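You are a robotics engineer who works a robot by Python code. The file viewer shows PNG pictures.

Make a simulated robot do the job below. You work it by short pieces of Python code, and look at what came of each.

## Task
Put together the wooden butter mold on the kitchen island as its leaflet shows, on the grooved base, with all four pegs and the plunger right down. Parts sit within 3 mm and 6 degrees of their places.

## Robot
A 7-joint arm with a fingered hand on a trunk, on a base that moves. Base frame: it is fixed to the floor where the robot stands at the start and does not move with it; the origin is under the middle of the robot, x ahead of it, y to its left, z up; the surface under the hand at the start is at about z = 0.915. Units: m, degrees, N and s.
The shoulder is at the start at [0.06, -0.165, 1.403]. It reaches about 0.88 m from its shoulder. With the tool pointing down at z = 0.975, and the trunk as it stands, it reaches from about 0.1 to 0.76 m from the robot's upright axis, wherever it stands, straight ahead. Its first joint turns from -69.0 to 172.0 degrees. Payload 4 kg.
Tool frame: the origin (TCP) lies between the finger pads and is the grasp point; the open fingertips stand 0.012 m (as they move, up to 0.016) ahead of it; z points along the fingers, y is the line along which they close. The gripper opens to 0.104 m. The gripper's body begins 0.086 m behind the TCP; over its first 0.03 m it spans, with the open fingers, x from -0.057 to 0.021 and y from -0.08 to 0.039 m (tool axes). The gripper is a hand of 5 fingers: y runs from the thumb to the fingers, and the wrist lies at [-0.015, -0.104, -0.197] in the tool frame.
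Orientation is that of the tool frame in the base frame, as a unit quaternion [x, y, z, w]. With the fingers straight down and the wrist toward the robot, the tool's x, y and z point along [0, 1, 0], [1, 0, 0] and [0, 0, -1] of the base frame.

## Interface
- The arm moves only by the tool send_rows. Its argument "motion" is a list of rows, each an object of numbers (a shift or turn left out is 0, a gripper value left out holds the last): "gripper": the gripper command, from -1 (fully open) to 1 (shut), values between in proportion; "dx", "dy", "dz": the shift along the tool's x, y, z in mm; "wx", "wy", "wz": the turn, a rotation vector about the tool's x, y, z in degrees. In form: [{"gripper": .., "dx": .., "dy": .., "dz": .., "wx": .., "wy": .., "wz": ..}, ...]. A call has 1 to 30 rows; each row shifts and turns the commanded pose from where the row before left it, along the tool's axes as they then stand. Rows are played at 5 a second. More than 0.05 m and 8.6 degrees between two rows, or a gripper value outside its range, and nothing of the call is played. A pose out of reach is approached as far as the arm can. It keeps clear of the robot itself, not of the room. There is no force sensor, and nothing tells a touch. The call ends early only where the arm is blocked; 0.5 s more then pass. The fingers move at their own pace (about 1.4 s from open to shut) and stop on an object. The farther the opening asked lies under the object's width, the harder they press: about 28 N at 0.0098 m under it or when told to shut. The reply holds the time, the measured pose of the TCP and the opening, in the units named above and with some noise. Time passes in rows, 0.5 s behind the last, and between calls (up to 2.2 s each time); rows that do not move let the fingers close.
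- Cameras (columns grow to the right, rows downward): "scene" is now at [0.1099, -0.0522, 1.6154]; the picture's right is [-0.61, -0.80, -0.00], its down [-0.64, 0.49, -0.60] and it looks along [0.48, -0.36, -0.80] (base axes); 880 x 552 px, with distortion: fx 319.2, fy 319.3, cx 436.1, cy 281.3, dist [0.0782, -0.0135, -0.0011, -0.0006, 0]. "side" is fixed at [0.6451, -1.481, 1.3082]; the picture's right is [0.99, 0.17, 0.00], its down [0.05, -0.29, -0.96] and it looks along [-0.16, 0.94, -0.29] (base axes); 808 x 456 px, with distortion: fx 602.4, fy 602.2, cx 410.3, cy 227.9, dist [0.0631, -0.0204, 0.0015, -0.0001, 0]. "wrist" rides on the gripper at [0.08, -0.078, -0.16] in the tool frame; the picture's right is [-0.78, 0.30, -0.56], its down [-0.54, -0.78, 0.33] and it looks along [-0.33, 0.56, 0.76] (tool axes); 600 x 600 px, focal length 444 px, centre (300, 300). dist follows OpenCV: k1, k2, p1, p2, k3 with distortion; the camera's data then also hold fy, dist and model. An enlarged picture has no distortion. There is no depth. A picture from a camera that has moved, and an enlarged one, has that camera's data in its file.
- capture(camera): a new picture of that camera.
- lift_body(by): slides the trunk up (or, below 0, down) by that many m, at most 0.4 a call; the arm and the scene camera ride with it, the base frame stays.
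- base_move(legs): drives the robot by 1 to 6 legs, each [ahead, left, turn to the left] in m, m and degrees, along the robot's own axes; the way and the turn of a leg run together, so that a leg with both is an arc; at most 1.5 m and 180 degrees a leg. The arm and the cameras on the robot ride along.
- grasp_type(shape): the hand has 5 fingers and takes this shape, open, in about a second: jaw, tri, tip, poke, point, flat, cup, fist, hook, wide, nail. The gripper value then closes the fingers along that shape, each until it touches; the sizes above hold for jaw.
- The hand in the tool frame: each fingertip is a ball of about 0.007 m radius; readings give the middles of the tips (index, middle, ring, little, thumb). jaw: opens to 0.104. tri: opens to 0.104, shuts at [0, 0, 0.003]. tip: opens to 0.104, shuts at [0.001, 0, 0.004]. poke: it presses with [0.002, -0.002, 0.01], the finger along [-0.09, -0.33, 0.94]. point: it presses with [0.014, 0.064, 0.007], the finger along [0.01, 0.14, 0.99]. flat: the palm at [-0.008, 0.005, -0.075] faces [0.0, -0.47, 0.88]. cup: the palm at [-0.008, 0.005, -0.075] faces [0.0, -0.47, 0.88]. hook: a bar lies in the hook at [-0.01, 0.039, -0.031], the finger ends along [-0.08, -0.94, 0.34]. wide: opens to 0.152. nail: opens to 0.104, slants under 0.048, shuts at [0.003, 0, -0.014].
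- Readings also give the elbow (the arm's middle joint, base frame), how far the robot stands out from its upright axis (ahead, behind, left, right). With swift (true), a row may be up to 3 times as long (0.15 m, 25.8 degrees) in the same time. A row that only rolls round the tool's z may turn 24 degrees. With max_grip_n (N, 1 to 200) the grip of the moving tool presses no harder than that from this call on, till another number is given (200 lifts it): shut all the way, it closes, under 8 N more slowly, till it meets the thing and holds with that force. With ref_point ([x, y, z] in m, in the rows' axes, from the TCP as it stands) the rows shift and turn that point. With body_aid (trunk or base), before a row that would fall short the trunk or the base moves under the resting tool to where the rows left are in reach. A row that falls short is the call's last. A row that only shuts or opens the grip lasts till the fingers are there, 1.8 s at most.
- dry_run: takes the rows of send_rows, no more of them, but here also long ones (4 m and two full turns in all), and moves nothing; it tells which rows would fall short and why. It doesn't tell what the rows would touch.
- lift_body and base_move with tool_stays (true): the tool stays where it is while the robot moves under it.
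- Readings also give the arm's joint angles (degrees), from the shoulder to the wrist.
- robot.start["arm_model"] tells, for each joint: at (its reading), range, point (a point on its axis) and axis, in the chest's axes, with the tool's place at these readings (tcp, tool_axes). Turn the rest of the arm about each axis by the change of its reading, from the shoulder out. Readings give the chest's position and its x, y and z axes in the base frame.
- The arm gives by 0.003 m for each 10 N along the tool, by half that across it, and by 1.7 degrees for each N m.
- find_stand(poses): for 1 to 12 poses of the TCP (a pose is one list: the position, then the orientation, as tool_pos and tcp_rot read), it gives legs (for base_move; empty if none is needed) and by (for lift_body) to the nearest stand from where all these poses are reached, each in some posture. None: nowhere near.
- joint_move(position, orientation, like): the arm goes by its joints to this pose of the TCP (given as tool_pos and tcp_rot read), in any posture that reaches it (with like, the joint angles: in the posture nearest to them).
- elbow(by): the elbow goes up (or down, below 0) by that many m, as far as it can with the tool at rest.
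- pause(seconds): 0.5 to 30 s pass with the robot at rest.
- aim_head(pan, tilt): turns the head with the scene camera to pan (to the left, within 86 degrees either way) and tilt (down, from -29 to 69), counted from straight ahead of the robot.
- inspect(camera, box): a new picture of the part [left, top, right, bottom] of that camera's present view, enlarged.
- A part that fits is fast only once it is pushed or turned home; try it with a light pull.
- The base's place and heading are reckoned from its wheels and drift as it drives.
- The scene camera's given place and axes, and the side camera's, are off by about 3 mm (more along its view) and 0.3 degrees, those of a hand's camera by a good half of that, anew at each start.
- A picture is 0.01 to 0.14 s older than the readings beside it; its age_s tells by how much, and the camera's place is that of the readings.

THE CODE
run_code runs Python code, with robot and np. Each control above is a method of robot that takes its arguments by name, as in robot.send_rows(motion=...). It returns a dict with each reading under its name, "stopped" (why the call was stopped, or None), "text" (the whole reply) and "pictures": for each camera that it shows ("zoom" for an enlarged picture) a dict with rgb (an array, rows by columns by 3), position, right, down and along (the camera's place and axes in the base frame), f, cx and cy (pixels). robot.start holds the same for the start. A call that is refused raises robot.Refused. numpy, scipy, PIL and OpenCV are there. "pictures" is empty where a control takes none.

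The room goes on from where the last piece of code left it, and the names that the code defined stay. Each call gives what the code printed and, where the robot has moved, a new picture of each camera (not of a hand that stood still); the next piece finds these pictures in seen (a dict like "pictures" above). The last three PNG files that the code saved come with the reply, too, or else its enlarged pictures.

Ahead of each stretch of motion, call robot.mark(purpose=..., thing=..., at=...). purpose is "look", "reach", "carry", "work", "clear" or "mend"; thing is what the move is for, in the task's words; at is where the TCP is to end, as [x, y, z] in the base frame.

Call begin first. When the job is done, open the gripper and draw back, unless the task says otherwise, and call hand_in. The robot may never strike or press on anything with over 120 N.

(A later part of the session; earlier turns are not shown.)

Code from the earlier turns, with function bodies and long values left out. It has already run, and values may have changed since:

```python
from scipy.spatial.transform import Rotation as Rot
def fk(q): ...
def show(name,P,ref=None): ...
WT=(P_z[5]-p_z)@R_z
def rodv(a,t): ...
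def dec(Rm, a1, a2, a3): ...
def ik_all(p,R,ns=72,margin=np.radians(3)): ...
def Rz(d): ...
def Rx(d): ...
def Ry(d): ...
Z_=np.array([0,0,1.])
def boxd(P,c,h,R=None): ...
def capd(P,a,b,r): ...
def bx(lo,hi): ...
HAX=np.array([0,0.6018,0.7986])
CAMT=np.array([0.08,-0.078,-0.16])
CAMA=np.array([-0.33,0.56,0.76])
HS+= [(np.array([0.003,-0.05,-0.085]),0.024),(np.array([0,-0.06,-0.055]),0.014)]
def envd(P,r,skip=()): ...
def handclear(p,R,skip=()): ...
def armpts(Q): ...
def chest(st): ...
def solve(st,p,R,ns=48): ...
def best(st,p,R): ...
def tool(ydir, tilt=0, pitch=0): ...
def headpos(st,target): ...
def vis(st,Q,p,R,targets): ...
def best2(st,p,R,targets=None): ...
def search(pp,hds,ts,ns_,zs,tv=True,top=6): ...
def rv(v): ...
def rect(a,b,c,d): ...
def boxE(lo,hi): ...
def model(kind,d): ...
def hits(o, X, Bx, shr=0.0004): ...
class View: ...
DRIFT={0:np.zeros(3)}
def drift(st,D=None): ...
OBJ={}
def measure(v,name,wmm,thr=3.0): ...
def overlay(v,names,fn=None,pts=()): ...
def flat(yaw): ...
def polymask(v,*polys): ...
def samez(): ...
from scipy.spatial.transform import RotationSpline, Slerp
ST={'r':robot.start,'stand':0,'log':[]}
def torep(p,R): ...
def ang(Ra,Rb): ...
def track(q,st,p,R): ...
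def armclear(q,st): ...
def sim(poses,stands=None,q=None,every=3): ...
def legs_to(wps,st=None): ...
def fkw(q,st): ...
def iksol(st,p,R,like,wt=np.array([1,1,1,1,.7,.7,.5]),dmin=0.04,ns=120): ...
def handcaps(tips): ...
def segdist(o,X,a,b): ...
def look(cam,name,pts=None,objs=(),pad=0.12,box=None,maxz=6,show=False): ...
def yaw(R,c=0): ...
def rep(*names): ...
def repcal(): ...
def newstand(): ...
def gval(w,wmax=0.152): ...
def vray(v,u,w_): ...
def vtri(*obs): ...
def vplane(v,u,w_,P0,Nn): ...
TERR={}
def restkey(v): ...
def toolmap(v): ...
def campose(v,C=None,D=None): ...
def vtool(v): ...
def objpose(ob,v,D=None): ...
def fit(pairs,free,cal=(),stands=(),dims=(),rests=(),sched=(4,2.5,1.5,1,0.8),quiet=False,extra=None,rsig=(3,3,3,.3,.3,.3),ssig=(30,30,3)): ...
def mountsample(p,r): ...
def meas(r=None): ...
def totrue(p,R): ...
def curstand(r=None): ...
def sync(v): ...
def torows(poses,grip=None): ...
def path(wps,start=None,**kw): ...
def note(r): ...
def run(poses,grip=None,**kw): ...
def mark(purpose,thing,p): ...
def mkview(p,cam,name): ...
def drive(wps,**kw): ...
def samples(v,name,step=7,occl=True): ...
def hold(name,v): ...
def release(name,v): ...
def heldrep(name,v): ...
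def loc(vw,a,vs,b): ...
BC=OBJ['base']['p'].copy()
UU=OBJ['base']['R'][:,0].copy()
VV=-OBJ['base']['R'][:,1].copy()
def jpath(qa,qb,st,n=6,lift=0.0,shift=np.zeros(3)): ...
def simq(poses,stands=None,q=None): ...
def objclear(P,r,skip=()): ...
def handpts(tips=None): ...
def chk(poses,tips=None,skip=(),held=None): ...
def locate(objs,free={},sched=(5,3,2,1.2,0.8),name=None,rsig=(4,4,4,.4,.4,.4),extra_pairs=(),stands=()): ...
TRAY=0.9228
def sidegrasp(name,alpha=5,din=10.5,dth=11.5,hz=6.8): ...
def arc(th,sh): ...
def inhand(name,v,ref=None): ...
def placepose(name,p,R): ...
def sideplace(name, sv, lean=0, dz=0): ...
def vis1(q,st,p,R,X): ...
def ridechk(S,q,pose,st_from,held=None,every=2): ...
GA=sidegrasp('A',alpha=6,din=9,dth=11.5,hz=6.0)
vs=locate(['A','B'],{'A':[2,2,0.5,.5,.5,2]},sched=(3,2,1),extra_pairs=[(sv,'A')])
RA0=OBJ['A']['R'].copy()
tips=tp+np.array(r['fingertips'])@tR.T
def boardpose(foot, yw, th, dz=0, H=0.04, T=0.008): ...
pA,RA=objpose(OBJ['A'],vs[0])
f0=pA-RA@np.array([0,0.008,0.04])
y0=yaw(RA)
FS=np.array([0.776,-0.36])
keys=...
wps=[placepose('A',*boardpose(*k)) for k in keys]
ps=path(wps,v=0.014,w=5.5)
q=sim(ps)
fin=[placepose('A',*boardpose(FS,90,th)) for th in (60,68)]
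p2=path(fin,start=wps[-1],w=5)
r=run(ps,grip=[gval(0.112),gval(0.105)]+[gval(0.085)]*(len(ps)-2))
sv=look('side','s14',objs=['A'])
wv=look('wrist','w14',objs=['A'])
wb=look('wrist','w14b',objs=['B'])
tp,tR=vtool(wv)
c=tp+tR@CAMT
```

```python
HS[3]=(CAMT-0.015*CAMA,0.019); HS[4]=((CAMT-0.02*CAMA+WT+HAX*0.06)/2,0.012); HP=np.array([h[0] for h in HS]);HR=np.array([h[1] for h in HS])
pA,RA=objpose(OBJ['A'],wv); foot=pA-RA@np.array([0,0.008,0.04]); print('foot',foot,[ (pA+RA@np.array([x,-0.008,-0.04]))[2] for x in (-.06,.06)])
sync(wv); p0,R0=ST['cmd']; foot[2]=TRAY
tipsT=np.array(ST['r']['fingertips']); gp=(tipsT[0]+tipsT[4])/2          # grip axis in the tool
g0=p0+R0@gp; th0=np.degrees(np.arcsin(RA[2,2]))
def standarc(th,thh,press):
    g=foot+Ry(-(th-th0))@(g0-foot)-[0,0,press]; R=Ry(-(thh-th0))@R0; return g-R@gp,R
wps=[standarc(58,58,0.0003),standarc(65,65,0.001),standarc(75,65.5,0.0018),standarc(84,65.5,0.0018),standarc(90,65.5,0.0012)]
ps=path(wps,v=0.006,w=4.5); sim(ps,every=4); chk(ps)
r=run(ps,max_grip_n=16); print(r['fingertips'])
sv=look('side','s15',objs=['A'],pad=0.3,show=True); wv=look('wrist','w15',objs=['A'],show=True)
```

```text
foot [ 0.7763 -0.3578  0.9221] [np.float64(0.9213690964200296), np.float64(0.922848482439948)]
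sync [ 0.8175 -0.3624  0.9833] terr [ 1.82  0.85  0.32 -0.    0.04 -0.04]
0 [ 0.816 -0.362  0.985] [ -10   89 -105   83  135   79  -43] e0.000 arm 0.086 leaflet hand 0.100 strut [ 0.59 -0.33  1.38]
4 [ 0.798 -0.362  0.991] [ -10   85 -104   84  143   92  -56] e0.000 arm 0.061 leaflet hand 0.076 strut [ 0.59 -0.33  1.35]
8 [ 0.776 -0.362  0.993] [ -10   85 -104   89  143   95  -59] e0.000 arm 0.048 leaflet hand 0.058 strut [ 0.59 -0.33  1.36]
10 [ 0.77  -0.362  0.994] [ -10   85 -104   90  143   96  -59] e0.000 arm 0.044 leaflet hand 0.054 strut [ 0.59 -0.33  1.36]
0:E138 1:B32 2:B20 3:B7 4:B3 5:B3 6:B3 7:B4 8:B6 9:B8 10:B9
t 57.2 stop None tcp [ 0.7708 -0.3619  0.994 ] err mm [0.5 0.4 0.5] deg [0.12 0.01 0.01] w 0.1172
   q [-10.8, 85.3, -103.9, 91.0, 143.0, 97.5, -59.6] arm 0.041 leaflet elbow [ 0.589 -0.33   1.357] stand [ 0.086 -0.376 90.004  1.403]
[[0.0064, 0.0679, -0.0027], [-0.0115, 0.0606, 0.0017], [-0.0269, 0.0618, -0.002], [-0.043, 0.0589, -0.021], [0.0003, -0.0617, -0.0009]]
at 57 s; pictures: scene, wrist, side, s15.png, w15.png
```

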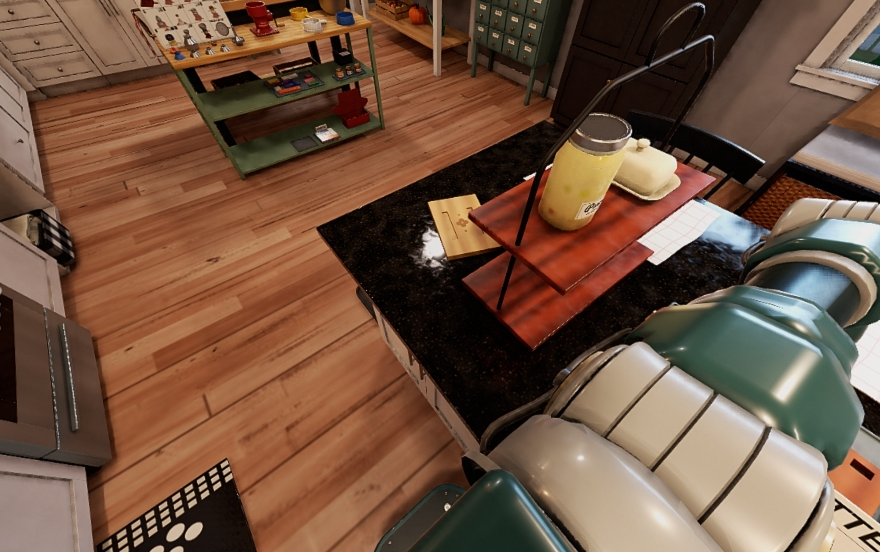

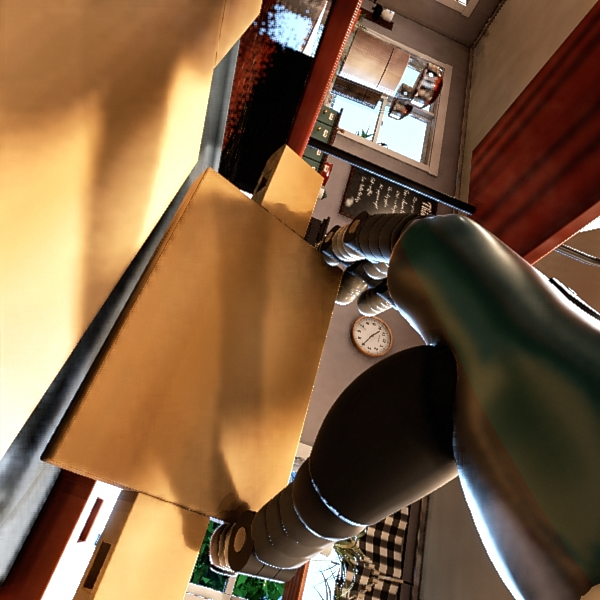

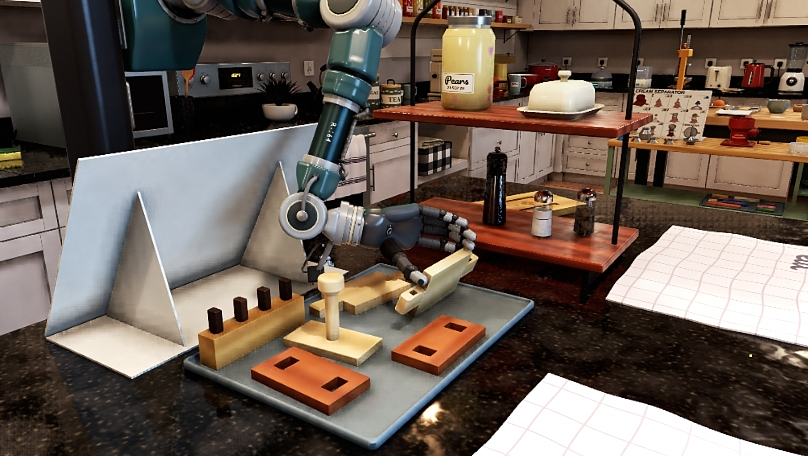

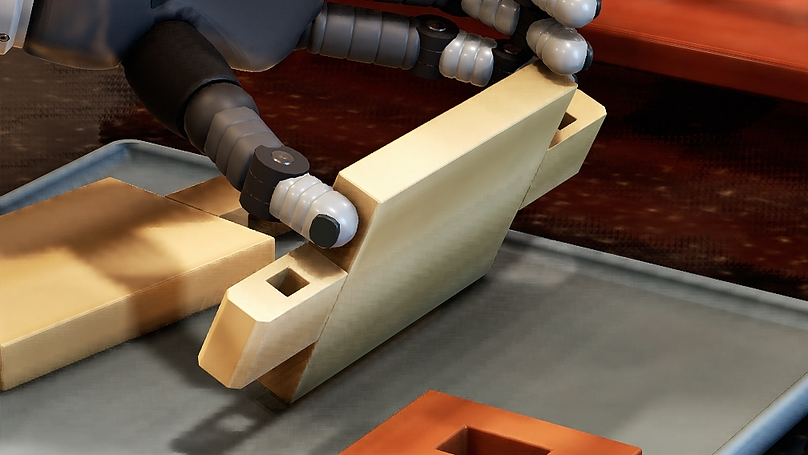

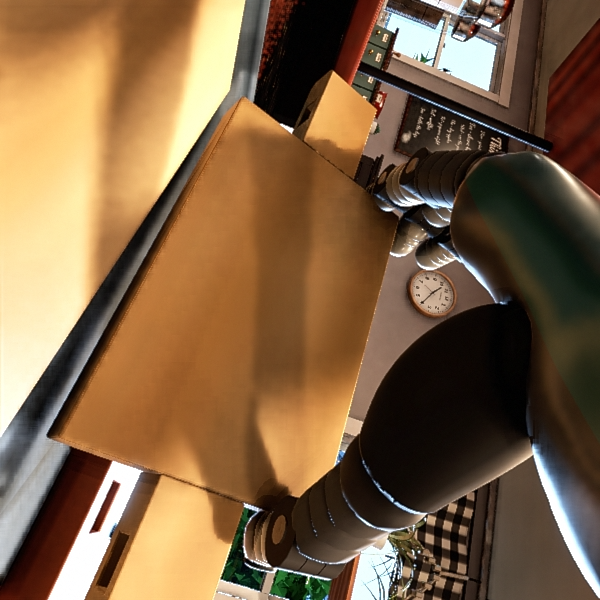

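```python
wb=look('wrist','w15b')
fit([(wv,'A'),(sv,'A'),(wb,'B')],{'A':[5,5,5,5,8,5]},rests=[wv],sched=(6,4,2.5,1.5,1),rsig=(1.5,1.5,1.5,.15,.15,.15)); inhand('A',wv,RA0); pA,RA=heldrep('A',wv)
print('tilt',np.degrees(np.arcsin(RA[2,2])),'foot',[(pA+RA@np.array([x,y,-0.04])).round(4) for x in (-.06,.06) for y in (-0.008,0.008)], vtool(wv)[0])
overlay(sv,['A','B'],'o2.png')
```

```text
w15/A:224,0.11 s15/A:227,0.13 w15b/B:46,0.08
A p [33.6  0.4 -3.8] rel rot [-0.19 -0.24  0.39] tips in part [[65.5, 0.6, 31.7], [57.0, -1.8, 49.4], [-64.2, 1.3, 29.0]]
A in tool [33.6  0.4 -3.8] world [ 0.7573 -0.3608  0.9645] X [0.007  1.     0.0069] Z [ 0.4065 -0.0091  0.9136]
tilt 66.01086964975401 foot [array([ 0.7479, -0.4205,  0.9243]), array([ 0.7333, -0.4204,  0.9308]), array([ 0.7488, -0.3005,  0.9251]), array([ 0.7342, -0.3004,  0.9316])] [ 0.7714 -0.3638  0.9951]
at 57 s; pictures: o2.png
```

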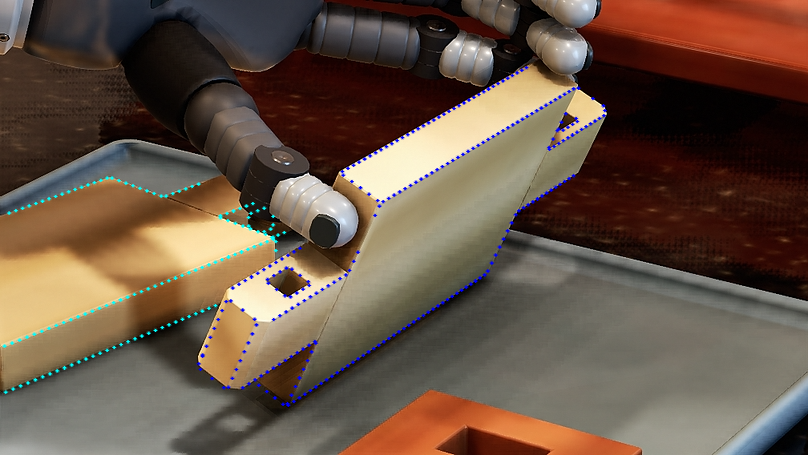

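```python
sync(wv); p0,R0=ST['cmd']
tg=(p0+[0.012,0,0.012],Ry(5)@R0)
mark('carry','side board',tg[0])
r=run(path([tg],v=0.008),max_grip_n=20)
def grip_fit(name,tag,ref,side=True,sig=[3,3,3,3,5,3]):
    wv=look('wrist','w'+tag,objs=[name]); prs=[(wv,name)]
    if side: prs.append((look('side','s'+tag,objs=[name]),name))
    fit(prs,{name:sig},rests=[wv] if side else [],sched=(3,2,1.2,0.8),rsig=(1.5,1.5,1.5,.15,.15,.15)); inhand(name,wv,ref); return wv
w1_=grip_fit('A','16',RA0)
r=robot.pause(seconds=3); note(r); print(r['fingertips'])
w2_=grip_fit('A','17',RA0); overlay(w2_,['A'],'o1.png')
```

```text
sync [ 0.7714 -0.3638  0.9951] terr [ 2.39 -1.02  1.44 -0.05  0.01 -0.02]
t 58.3 stop None tcp [ 0.7833 -0.364   1.0062] err mm [-0.1 -0.1 -0.9] deg [-0.21  0.06  0.08] w 0.1171
   q [-11.3, 89.7, -104.3, 92.5, 140.2, 92.1, -54.6] arm 0.047 leaflet elbow [ 0.592 -0.326  1.383] stand [ 0.086 -0.376 90.004  1.403]
w16/A:220,0.11 s16/A:251,0.12
A p [33.5  0.2 -3.5] rel rot [-0.19 -0.92  0.63] tips in part [[65.8, 0.6, 31.4], [55.8, -2.0, 49.2], [-64.6, 1.6, 28.8]]
t 61.3 stop None tcp [ 0.7837 -0.3637  1.0061] err mm [ 0.3  0.1 -1. ] deg [-0.19  0.04  0.06] w 0.1169
   q [-11.3, 89.7, -104.3, 92.4, 140.2, 92.1, -54.6] arm 0.048 leaflet elbow [ 0.592 -0.326  1.383] stand [ 0.086 -0.376 90.004  1.403]
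[[0.0074, 0.0682, -0.0022], [-0.0117, 0.0591, 0.0017], [-0.0269, 0.0618, -0.002], [-0.043, 0.0589, -0.021], [0.0006, -0.0624, -0.0012]]
w17/A:221,0.10 s17/A:249,0.13
A p [33.8 -0.1 -3.6] rel rot [-0.11 -0.88  0.26] tips in part [[66.2, 0.1, 31.1], [55.8, -1.9, 49.8], [-64.5, 1.4, 28.7]]
at 61 s; pictures: scene, wrist, side, o1.png
```

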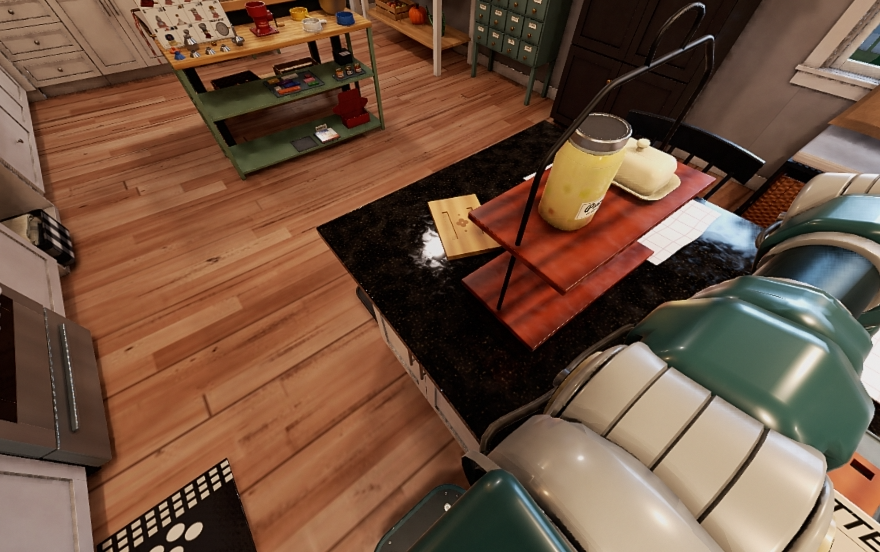

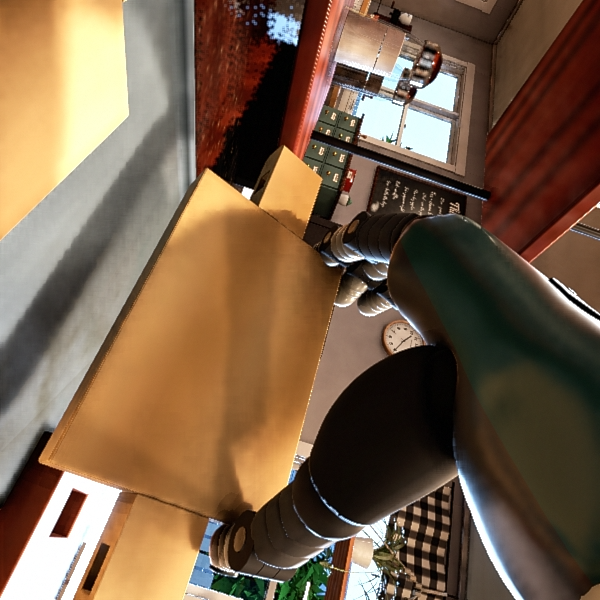

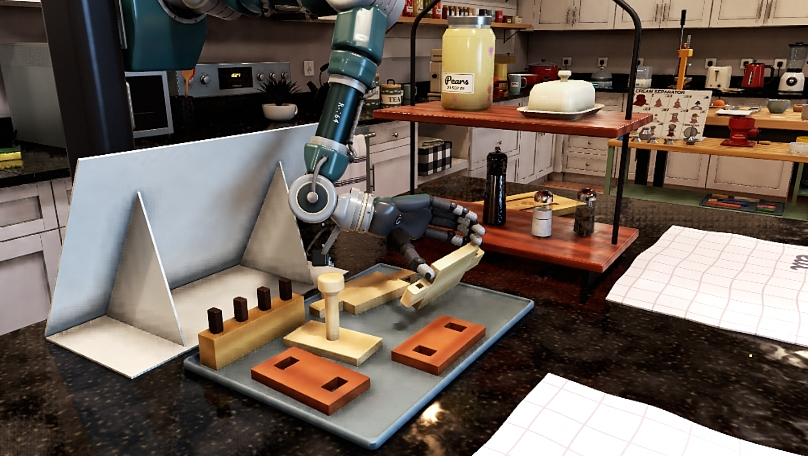

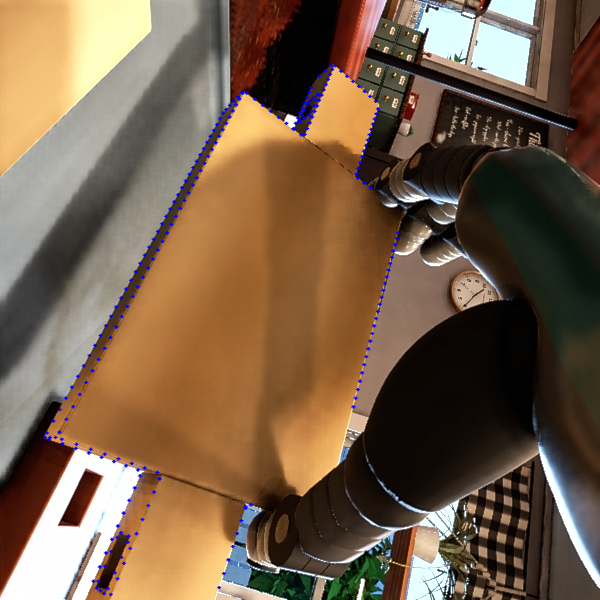

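```python
sync(w2_); p0,R0=ST['cmd']
C1=(np.array([0.785,-0.365,1.15]),Ry(5)@R0); C2=(np.array([0.72,-0.365,1.295]),Ry(7)@R0)
ps=path([C1,C2],v=0.03); q=sim(ps); chk(ps,held='A')
mark('carry','side board',C2[0]); r=run(ps); print(r['fingertips'])
wv=grip_fit('A','18',RA0,side=False); overlay(wv,['A'],'o1.png')
WAY=[(-0.22,-0.15,65),(-0.145,0.47,65)]
L,S=legs_to(WAY); c0=ridechk(S,np.radians(r['joint angles']),ST['cmd'],curstand(),'A')
```

```text
sync [ 0.7824 -0.3617  1.0058] terr [ 1.14  1.06  1.13  0.03 -0.02 -0.01]
0 [ 0.783 -0.362  1.019] [ -11   92 -104   93  139   91  -53] e0.000 arm 0.050 leaflet hand 0.058 leaflet [ 0.59 -0.32  1.4 ]
3 [ 0.785 -0.364  1.103] [ -14  106 -107  104  134   89  -47] e0.000 arm 0.047 leaflet hand 0.043 leaflet [ 0.58 -0.3   1.48]
6 [ 0.779 -0.365  1.19 ] [ -17  120 -110  112  127   88  -38] e0.000 arm 0.093 leaflet hand 0.058 leaflet [ 0.56 -0.28  1.55]
9 [ 0.739 -0.365  1.269] [ -21  132 -116  123  120   92  -32] e0.000 arm 0.145 leaflet hand 0.082 leaflet [ 0.52 -0.25  1.61]
11 [ 0.72  -0.365  1.295] [ -22  136 -118  126  117   94  -31] e0.000 arm 0.165 leaflet hand 0.103 leaflet [ 0.5  -0.24  1.62]
0:tray28 1:leaflet47 2:leaflet40 3:leaflet43 4:leaflet54 5:leaflet64 6:leaflet58 7:leaflet59 8:leaflet68 9:leaflet82 10:leaflet96 11:leaflet103
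t 64.1 stop None tcp [ 0.7197 -0.3645  1.2951] err mm [-0.3  0.5  0.1] deg [-0.05 -0.05  0.14] w 0.1167
   q [-21.8, 136.5, -119.2, 127.1, 116.8, 94.7, -31.2] arm 0.165 leaflet elbow [ 0.498 -0.239  1.623] stand [ 0.086 -0.376 90.004  1.402]
[[0.0074, 0.0682, -0.0022], [-0.0117, 0.0591, 0.0017], [-0.0269, 0.0618, -0.002], [-0.043, 0.0589, -0.021], [-0.0006, -0.0626, -0.0013]]
w18/A:220,0.12
A p [33.  -0.2 -2.6] rel rot [-0.17 -1.51  0.21] tips in part [[66.4, 0.7, 30.4], [55.9, -1.6, 49.0], [-64.7, 2.2, 29.1]]
arm leaflet161 leaflet173 leaflet209 leaflet259 frame304 frame294 frame257 frame240 frame229 frame256
0:leaflet101 1:leaflet107 2:leaflet78 3:leaflet56 4:leaflet47 5:leaflet49 6:leaflet67 7:leaflet87 8:leaflet110 9:leaflet136 10:shelfU140 11:shelfU110 12:shelfU101 13:frame68 14:frame52 15:frame59 16:shelfU91 17:frame111 18:shelfU122 19:shelfU137
foot 0.302
at 64 s; pictures: scene, wrist, side, o1.png
```

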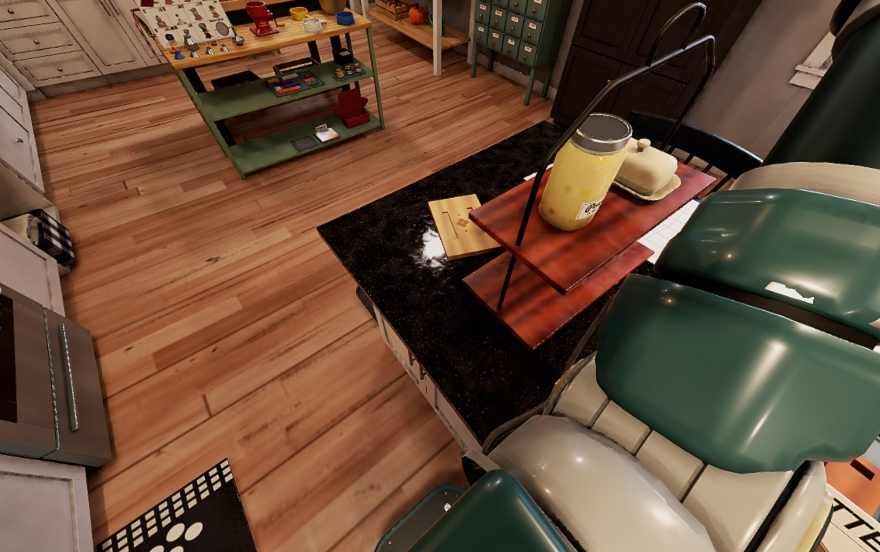

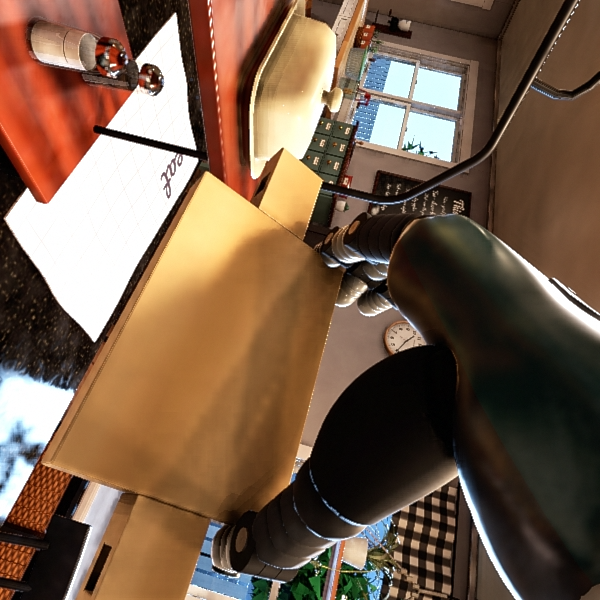

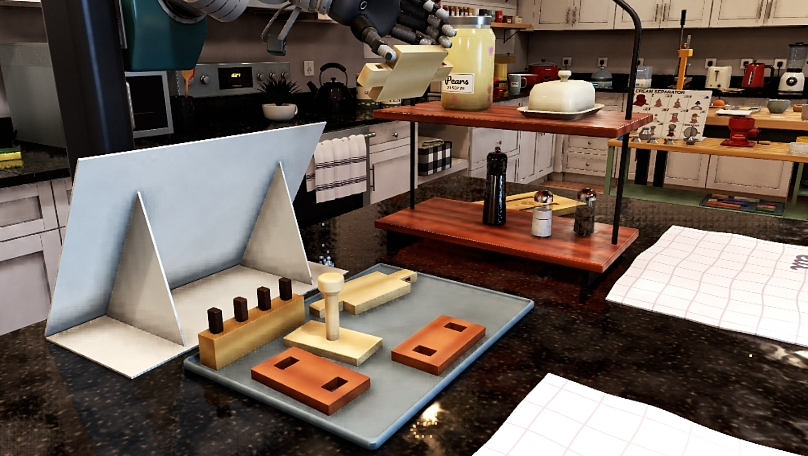

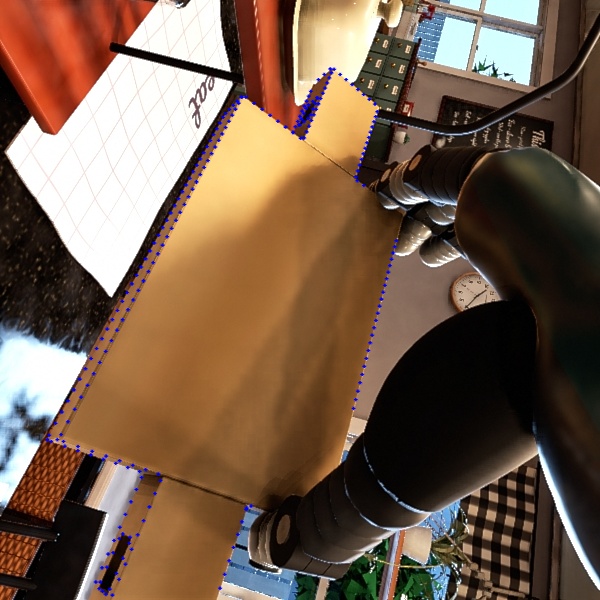

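```python
mark('carry','side board',c0[0])
r=drive(WAY); print(r['fingertips'])
wv=grip_fit('A','19',RA0,side=False)
```

```text
legs [[0.1555, 0.3509, -25.0], [0.5936, 0.1941, 0.0]]
t 70.2 stop None tcp [0.4283 0.2039 1.2931] err mm [0. 0. 0.] deg [0. 0. 0.] w 0.1167
   q [-21.8, 136.5, -119.3, 127.0, 116.7, 94.7, -31.1] arm 0.285 frame elbow [0.282 0.413 1.623] stand [-0.149  0.465 64.804  1.402]
[[0.0074, 0.0682, -0.0022], [-0.0117, 0.0591, 0.0017], [-0.0269, 0.0618, -0.002], [-0.043, 0.0589, -0.021], [0.001, -0.0628, -0.0013]]
w19/A:220,0.11
A p [33.4  0.  -2.7] rel rot [-0.24 -1.28  0.65] tips in part [[66.4, 0.6, 30.3], [56.0, -1.5, 49.0], [-64.8, 2.3, 28.3]]
at 70 s; pictures: scene, wrist, side, 206_zoom.png
```

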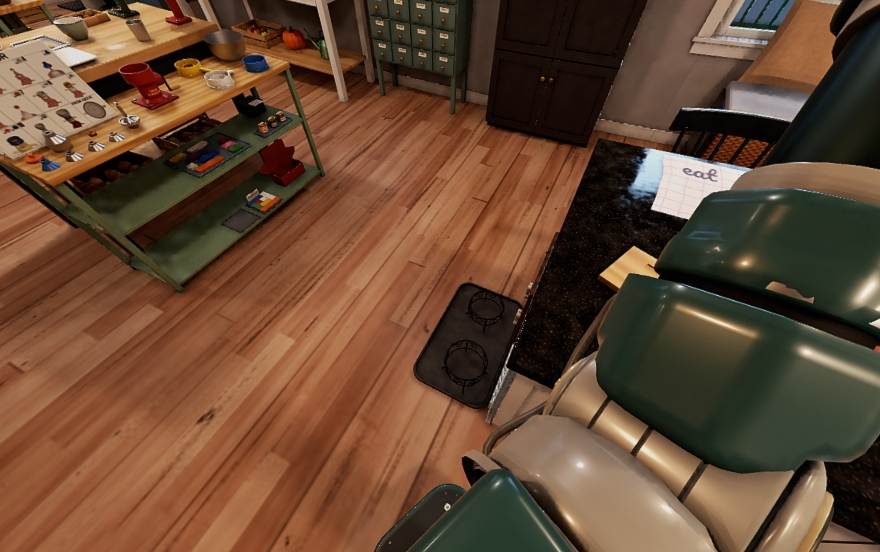

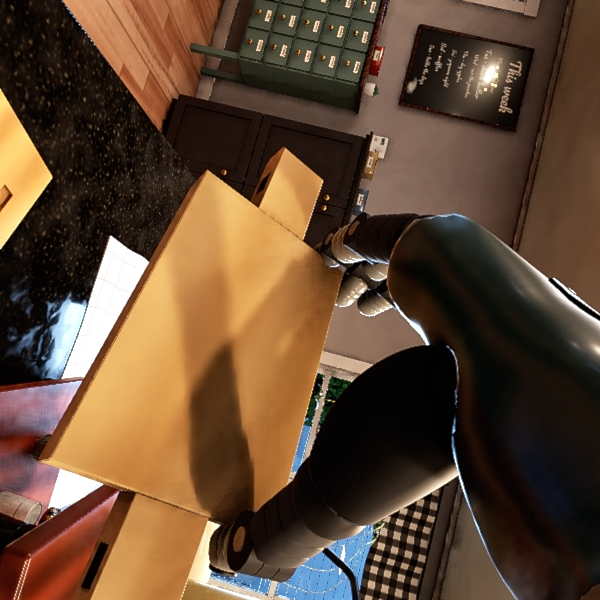

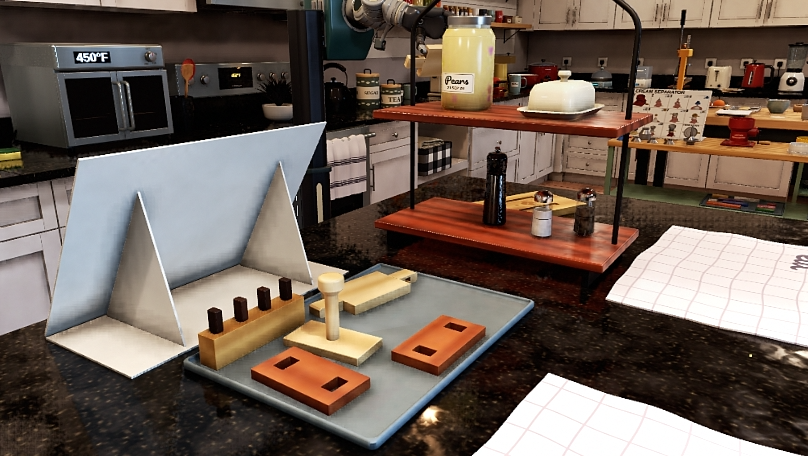

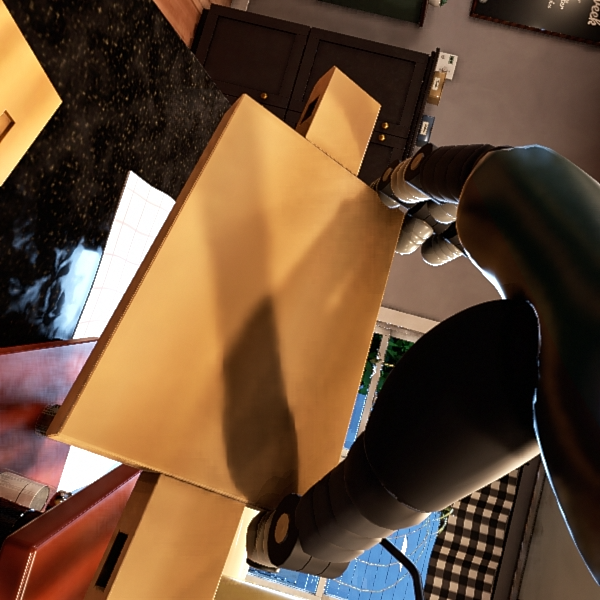

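```python
hv=look('scene','h20',box=[580,225,720,315]); wv=look('wrist','w20',box=[0,70,200,270])
polymask(hv,[(480,215),(560,60),(880,0),(880,548),(170,548),(290,300),(470,330)])
fit([(hv,'base'),(wv,'base')],{},stands=[ST['stand']],sched=(20,12,7,4,2,1)); print(DRIFT[ST['stand']])
overlay(hv,['base'],'o1.png'); overlay(wv,['base'],'o2.png')
sync(wv)
PF=sideplace('A',1,14,0.0); pre=(PF[0]+[0,0,0.025],PF[1]); c0=ST['cmd']
ps=path([(np.array([0.6,0.245,1.15]),Slerp([0,1],Rot.from_matrix([c0[1],PF[1]]))(0.5).as_matrix()),pre],v=0.035); sim(ps); chk(ps,held='A'); chk([PF])
print('hand tilt',np.degrees(np.arccos(-PF[1][2,2])))
```

```text
h20/base:32,0.07 w20/base:91,0.04
[17.5775  2.9208 -0.4589]
sync [0.4375 0.2057 1.2931] terr [0. 0. 0. 0. 0. 0.]
0 [0.449 0.21  1.285] [ -22  135 -116  125  119   92  -32] e0.000 arm 0.269 shelfU hand 0.172 shelfU [0.3  0.41 1.62]
3 [0.521 0.233 1.229] [ -21  129 -101  118  131   84  -40] e0.000 arm 0.194 shelfU hand 0.128 shelfU [0.32 0.39 1.59]
6 [0.591 0.245 1.16 ] [-20 116 -89 103 139  78 -51] e0.000 arm 0.126 shelfU hand 0.123 shelfU [0.34 0.36 1.53]
9 [0.653 0.244 1.083] [-19  99 -80  81 140  72 -60] e0.000 arm 0.095 shelfU hand 0.092 shelfU [0.35 0.32 1.43]
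12 [0.691 0.238 1.025] [-16  84 -75  58 135  66 -63] e0.000 arm 0.093 counter hand 0.108 shelfU [0.33 0.3  1.35]
0:shelfU119 1:shelfU98 2:shelfU77 3:shelfU65 4:shelfU66 5:shelfU69 6:shelfU76 7:shelfU87 8:shelfU97 9:base77 10:base49 11:base28 12:base18
0:counter5
hand tilt 80.70653166638361
at 70 s; pictures: o1.png, o2.png
```

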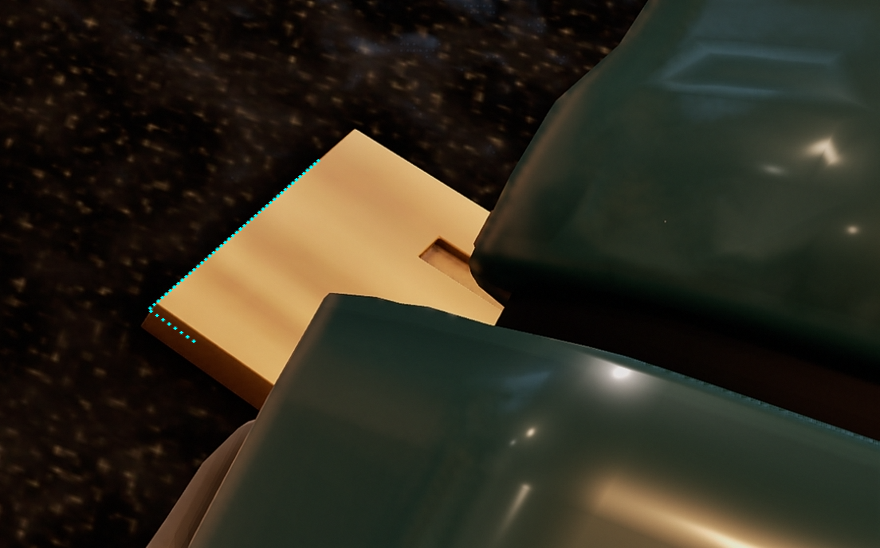

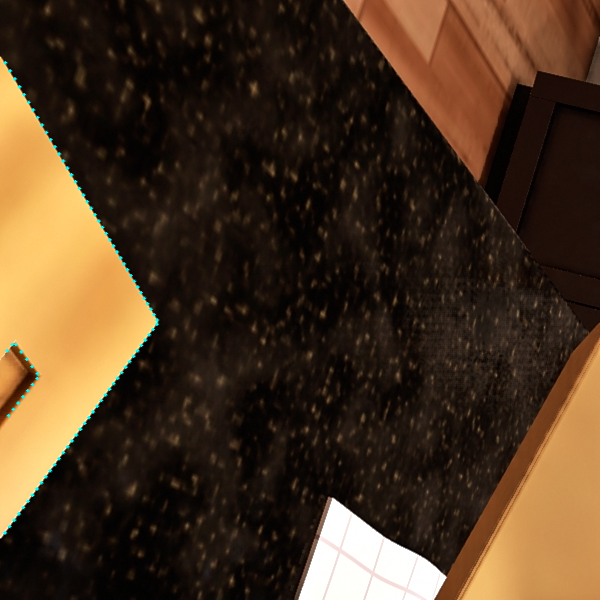

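```python
pre=(PF[0]+[0,0,0.022]-0.002*VV,PF[1])
ps=path([(np.array([0.6,0.245,1.15]),Slerp([0,1],Rot.from_matrix([c0[1],PF[1]]))(0.5).as_matrix()),pre],v=0.035)
mark('carry','side board',PF[0]); r=run(ps)
wv=look('wrist','w21',objs=['A']); wb=look('wrist','w21b',objs=['base']); hv=look('scene','h21',objs=['base','A']); sv=look('side','s21',objs=['A','base'])
for v in (wb,hv,sv): overlay(v,['A','base'],v.name+'.png')
```

```text
t 73.9 stop None tcp [0.6904 0.2369 1.0245] err mm [ 1.  -1.5  2.2] deg [ 0.19 -0.02 -0.26] w 0.1165
   q [-14.3, 84.6, -77.9, 60.3, 136.9, 67.9, -63.5] arm 0.095 counter elbow [0.336 0.299 1.351] stand [-0.138  0.469 64.575  1.402]
at 74 s; pictures: scene, wrist, side, w21b.png, h21.png, s21.png
```

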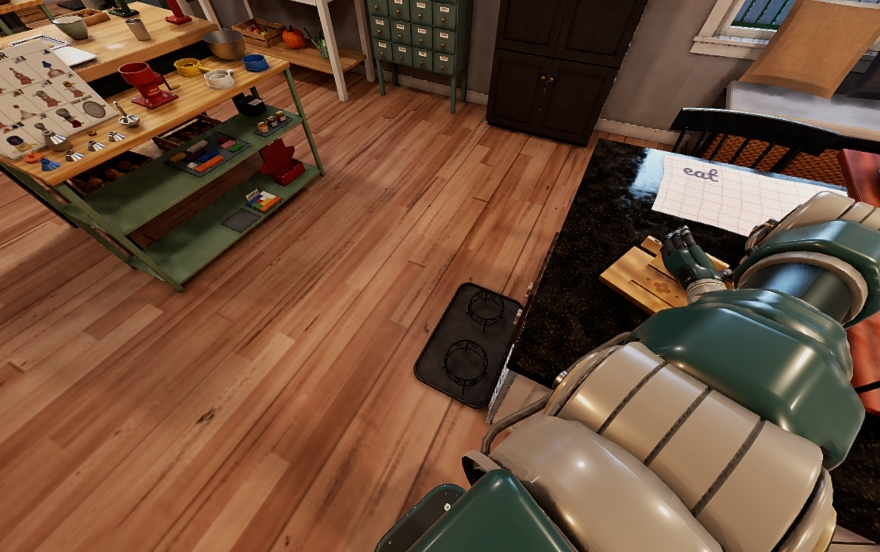

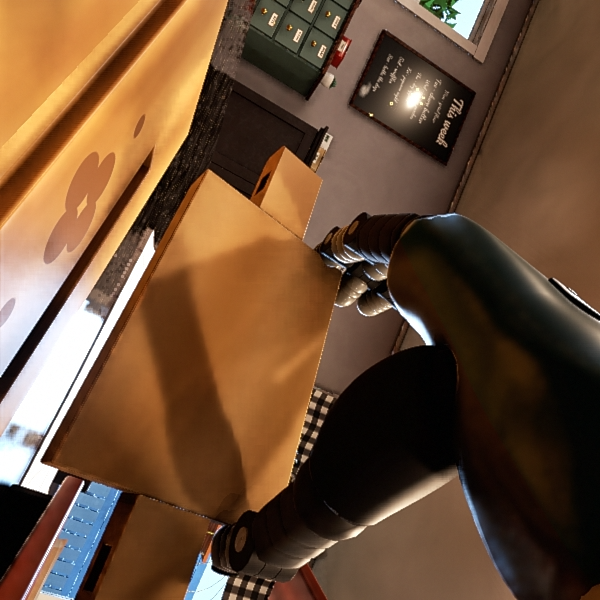

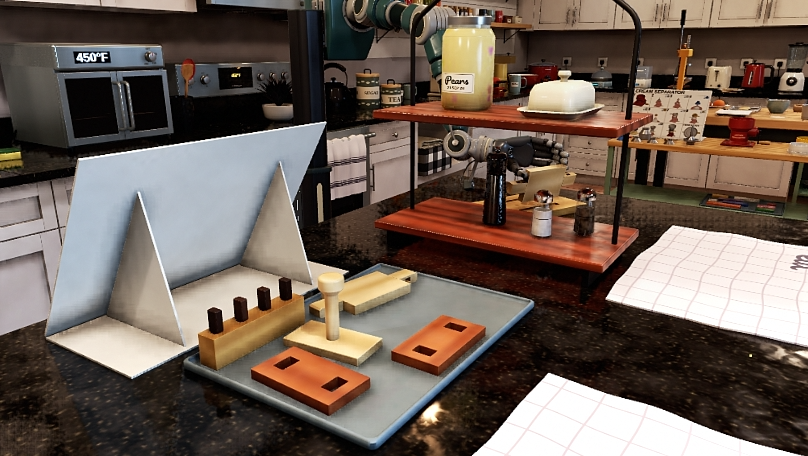

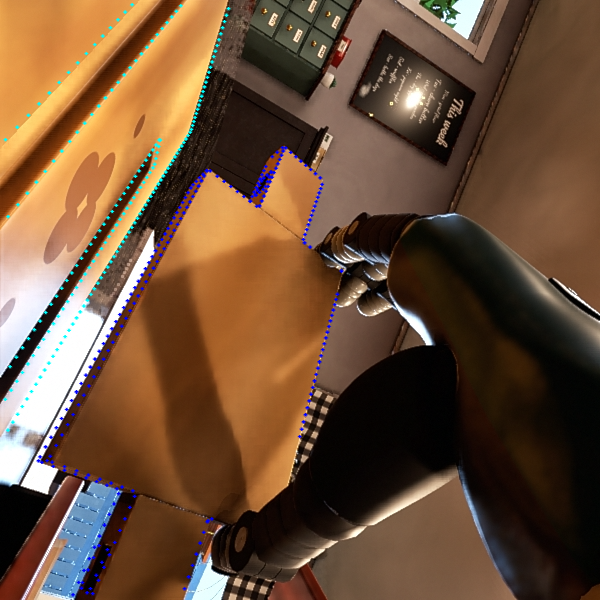

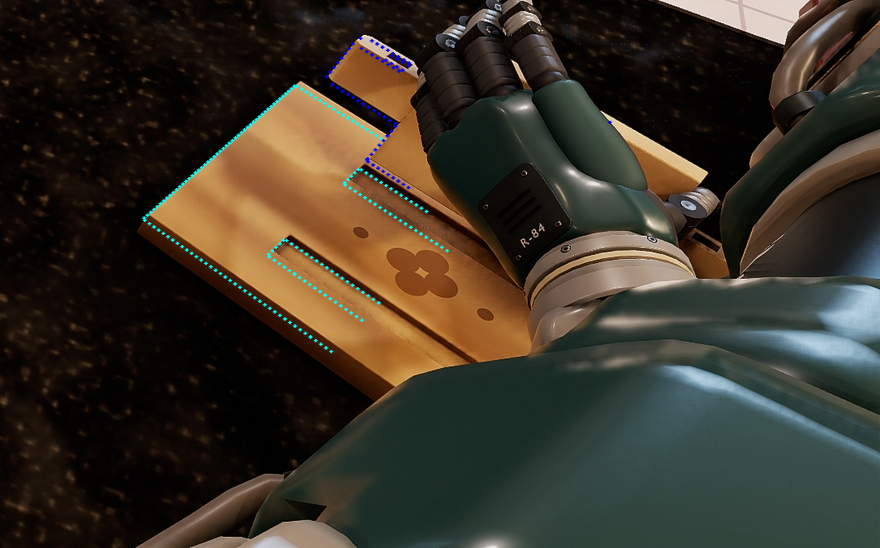

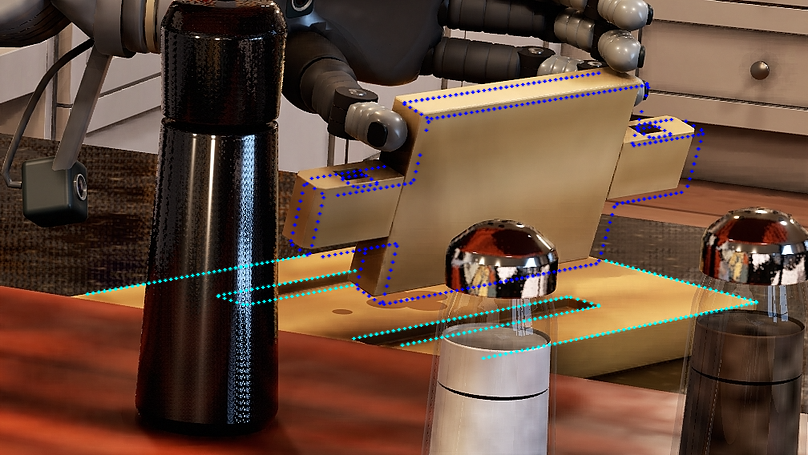

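```python
def dirs(v,poly): return np.array([v.o+v.R@np.array([(u-v.cx)/v.f,(w_-v.cy)/v.fy,1]) for u,w_ in poly])
SIDEM=[dirs(sv,p_) for p_ in ([(158,-10),(290,-10),(283,432),(130,432)],[(438,245),(470,213),(535,213),(564,245),(568,480),(422,480)],[(693,240),(730,203),(800,203),(830,240),(830,480),(668,480)],[(-400,215),(1100,470),(1100,700),(-400,700)])]
def sidemask(v): polymask(v,*[v.pr(D_,v.o,v.R) for D_ in SIDEM]); return v
sidemask(sv)
def relrep(name,v,sv_,kind='side'):
    p,R=objpose(OBJ[name],v); Bm=np.stack([UU,VV,Z_],1)
    if R[:,0]@UU<0: R=R@Rz(180)
    if R[2,2]<0: R=R@Rx(180)
    c=[((p+R@np.array([x,y,-0.04])-BC)@Bm*1e3).round(1) for x in (-.06,.06) for y in (-.008,.008)]
    print(name,'foot corners (u,v,z):',[a.tolist() for a in c],'lean %.1f'%np.degrees(np.arcsin(R[:,2]@VV)))
wb2=look('wrist','w21c',box=[0,0,420,420])
prs=[(wv,'A'),(wb2,'base'),(hv,'base'),(hv,'A'),(sv,'A'),(sv,'base')]
fit([(hv,'base')],{},stands=[ST['stand']],sched=(8,5,3,1.5),ssig=(10,10,0.5))
fit(prs,{'A':[1,1,1,1,1,1]},rests=[wv],stands=[ST['stand']],sched=(7,5,3,2,1.2,0.8),ssig=(5,5,0.5),rsig=(5,5,5,.4,.4,.4)); inhand('A',wv,RA0); relrep('A',wv,1); print(DRIFT[ST['stand']],TERR[restkey(wv)])
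for v in (wb2,hv,sv): overlay(v,['A','base'],v.name+'.png')
```

```text
h21/base:142,0.10
w21/A:199,0.31 w21c/base:141,0.53 h21/base:142,0.10 h21/A:28,0.45 s21/A:192,0.44 s21/base:77,0.11
A p [33.4  0.  -2.7] rel rot [-0.24 -1.28  0.65] tips in part [[66.4, 0.6, 30.3], [56.0, -1.5, 49.0], [-64.5, 2.1, 29.0]]
A foot corners (u,v,z): [[-60.7, 41.5, 17.1], [-60.7, 26.0, 21.0], [59.3, 42.0, 17.5], [59.3, 26.5, 21.4]] lean 14.1
[12.4667  4.6632 -0.4362] [ 0. -0.  0.  0. -0. -0.]
at 74 s; pictures: w21c.png, h21.png, s21.png
```

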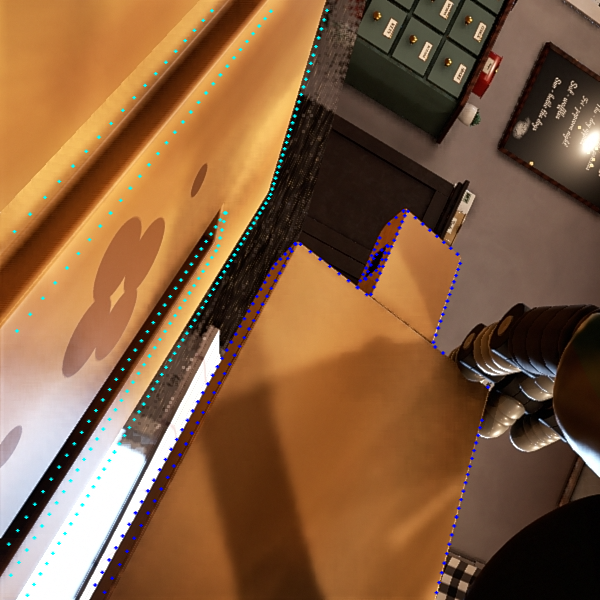

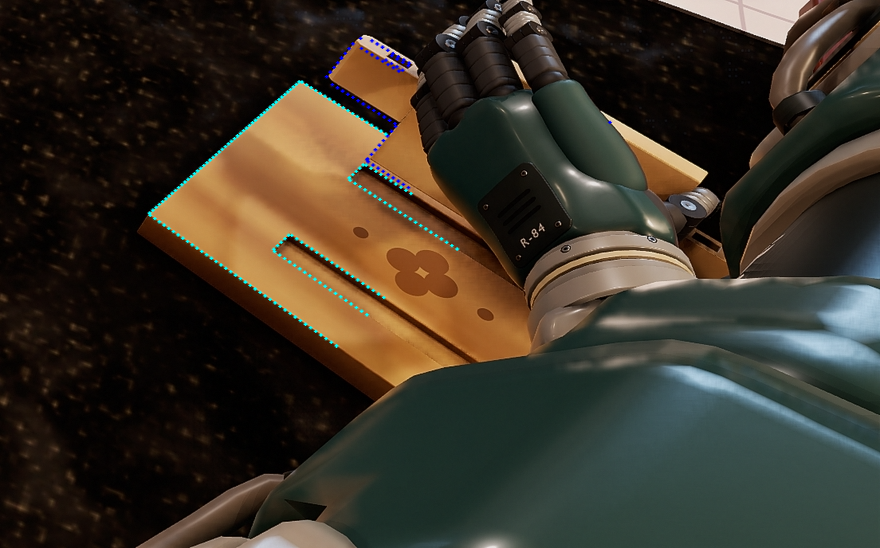

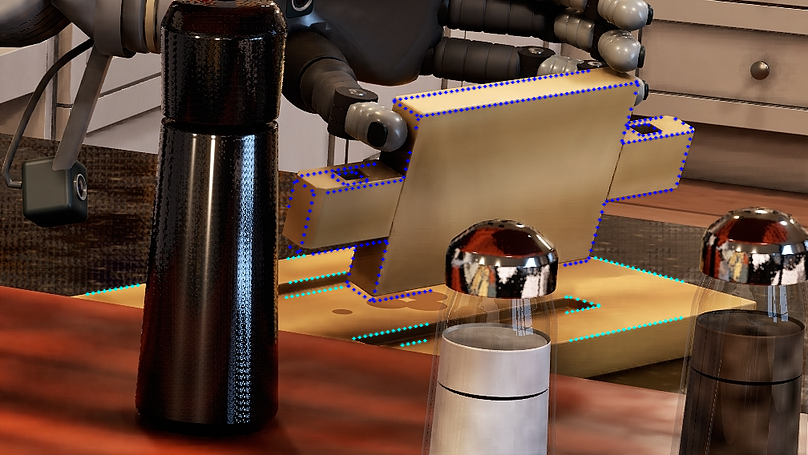

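```python
class _S: pass
def least_squares(f,x,x_scale=None,max_nfev=8,**kw):
    x=x.copy(); r=f(x); lam=1e-4
    for it in range(7):
        J=np.stack([(f(x+1e-3*x_scale[i]*np.eye(len(x))[i])-r)/1e-3 for i in range(len(x))],1)
        for _ in range(6):
            Hh=J.T@J; dx=-np.linalg.solve(Hh+lam*np.diag(np.diag(Hh)),J.T@r)*x_scale; r2=f(x+dx)
            if r2@r2<=r@r: break
            lam*=10
        else: break
        gain=r@r-r2@r2; x=x+dx; r=r2; lam=max(lam/10,1e-6)
        if gain<0.01: break
    s=_S(); s.x=x; s.jac=J/x_scale; return s
sd_=fit(prs,{'A':[1,1,1,1,1,1]},rests=[wv],stands=[ST['stand']],sched=(7,5,3,2,1.2,0.8),ssig=(5,5,0.5),rsig=(5,5,5,.4,.4,.4)); inhand('A',wv,RA0); relrep('A',wv,1); print(DRIFT[ST['stand']],TERR[restkey(wv)])
for v in (wb2,hv,sv): overlay(v,['A','base'],v.name+'.png')
```

```text
w21/A:215,0.11 w21c/base:200,0.04 h21/base:144,0.10 h21/A:53,0.20 s21/A:218,0.17 s21/base:84,0.12
A p [33.2 -0.2 -3.2] rel rot [-0.15 -0.15  0.27] tips in part [[66.4, 0.8, 30.5], [55.9, -1.0, 49.2], [-64.5, 2.1, 28.4]]
A foot corners (u,v,z): [[-61.5, 42.1, 19.2], [-61.4, 26.7, 23.4], [58.5, 42.5, 18.6], [58.6, 27.1, 22.8]] lean 15.3
[12.5029  4.8894 -0.4536] [ 1.7793 -0.8619  1.3052 -0.0766  0.1287  0.0168]
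at 74 s; pictures: w21c.png, h21.png, s21.png
```

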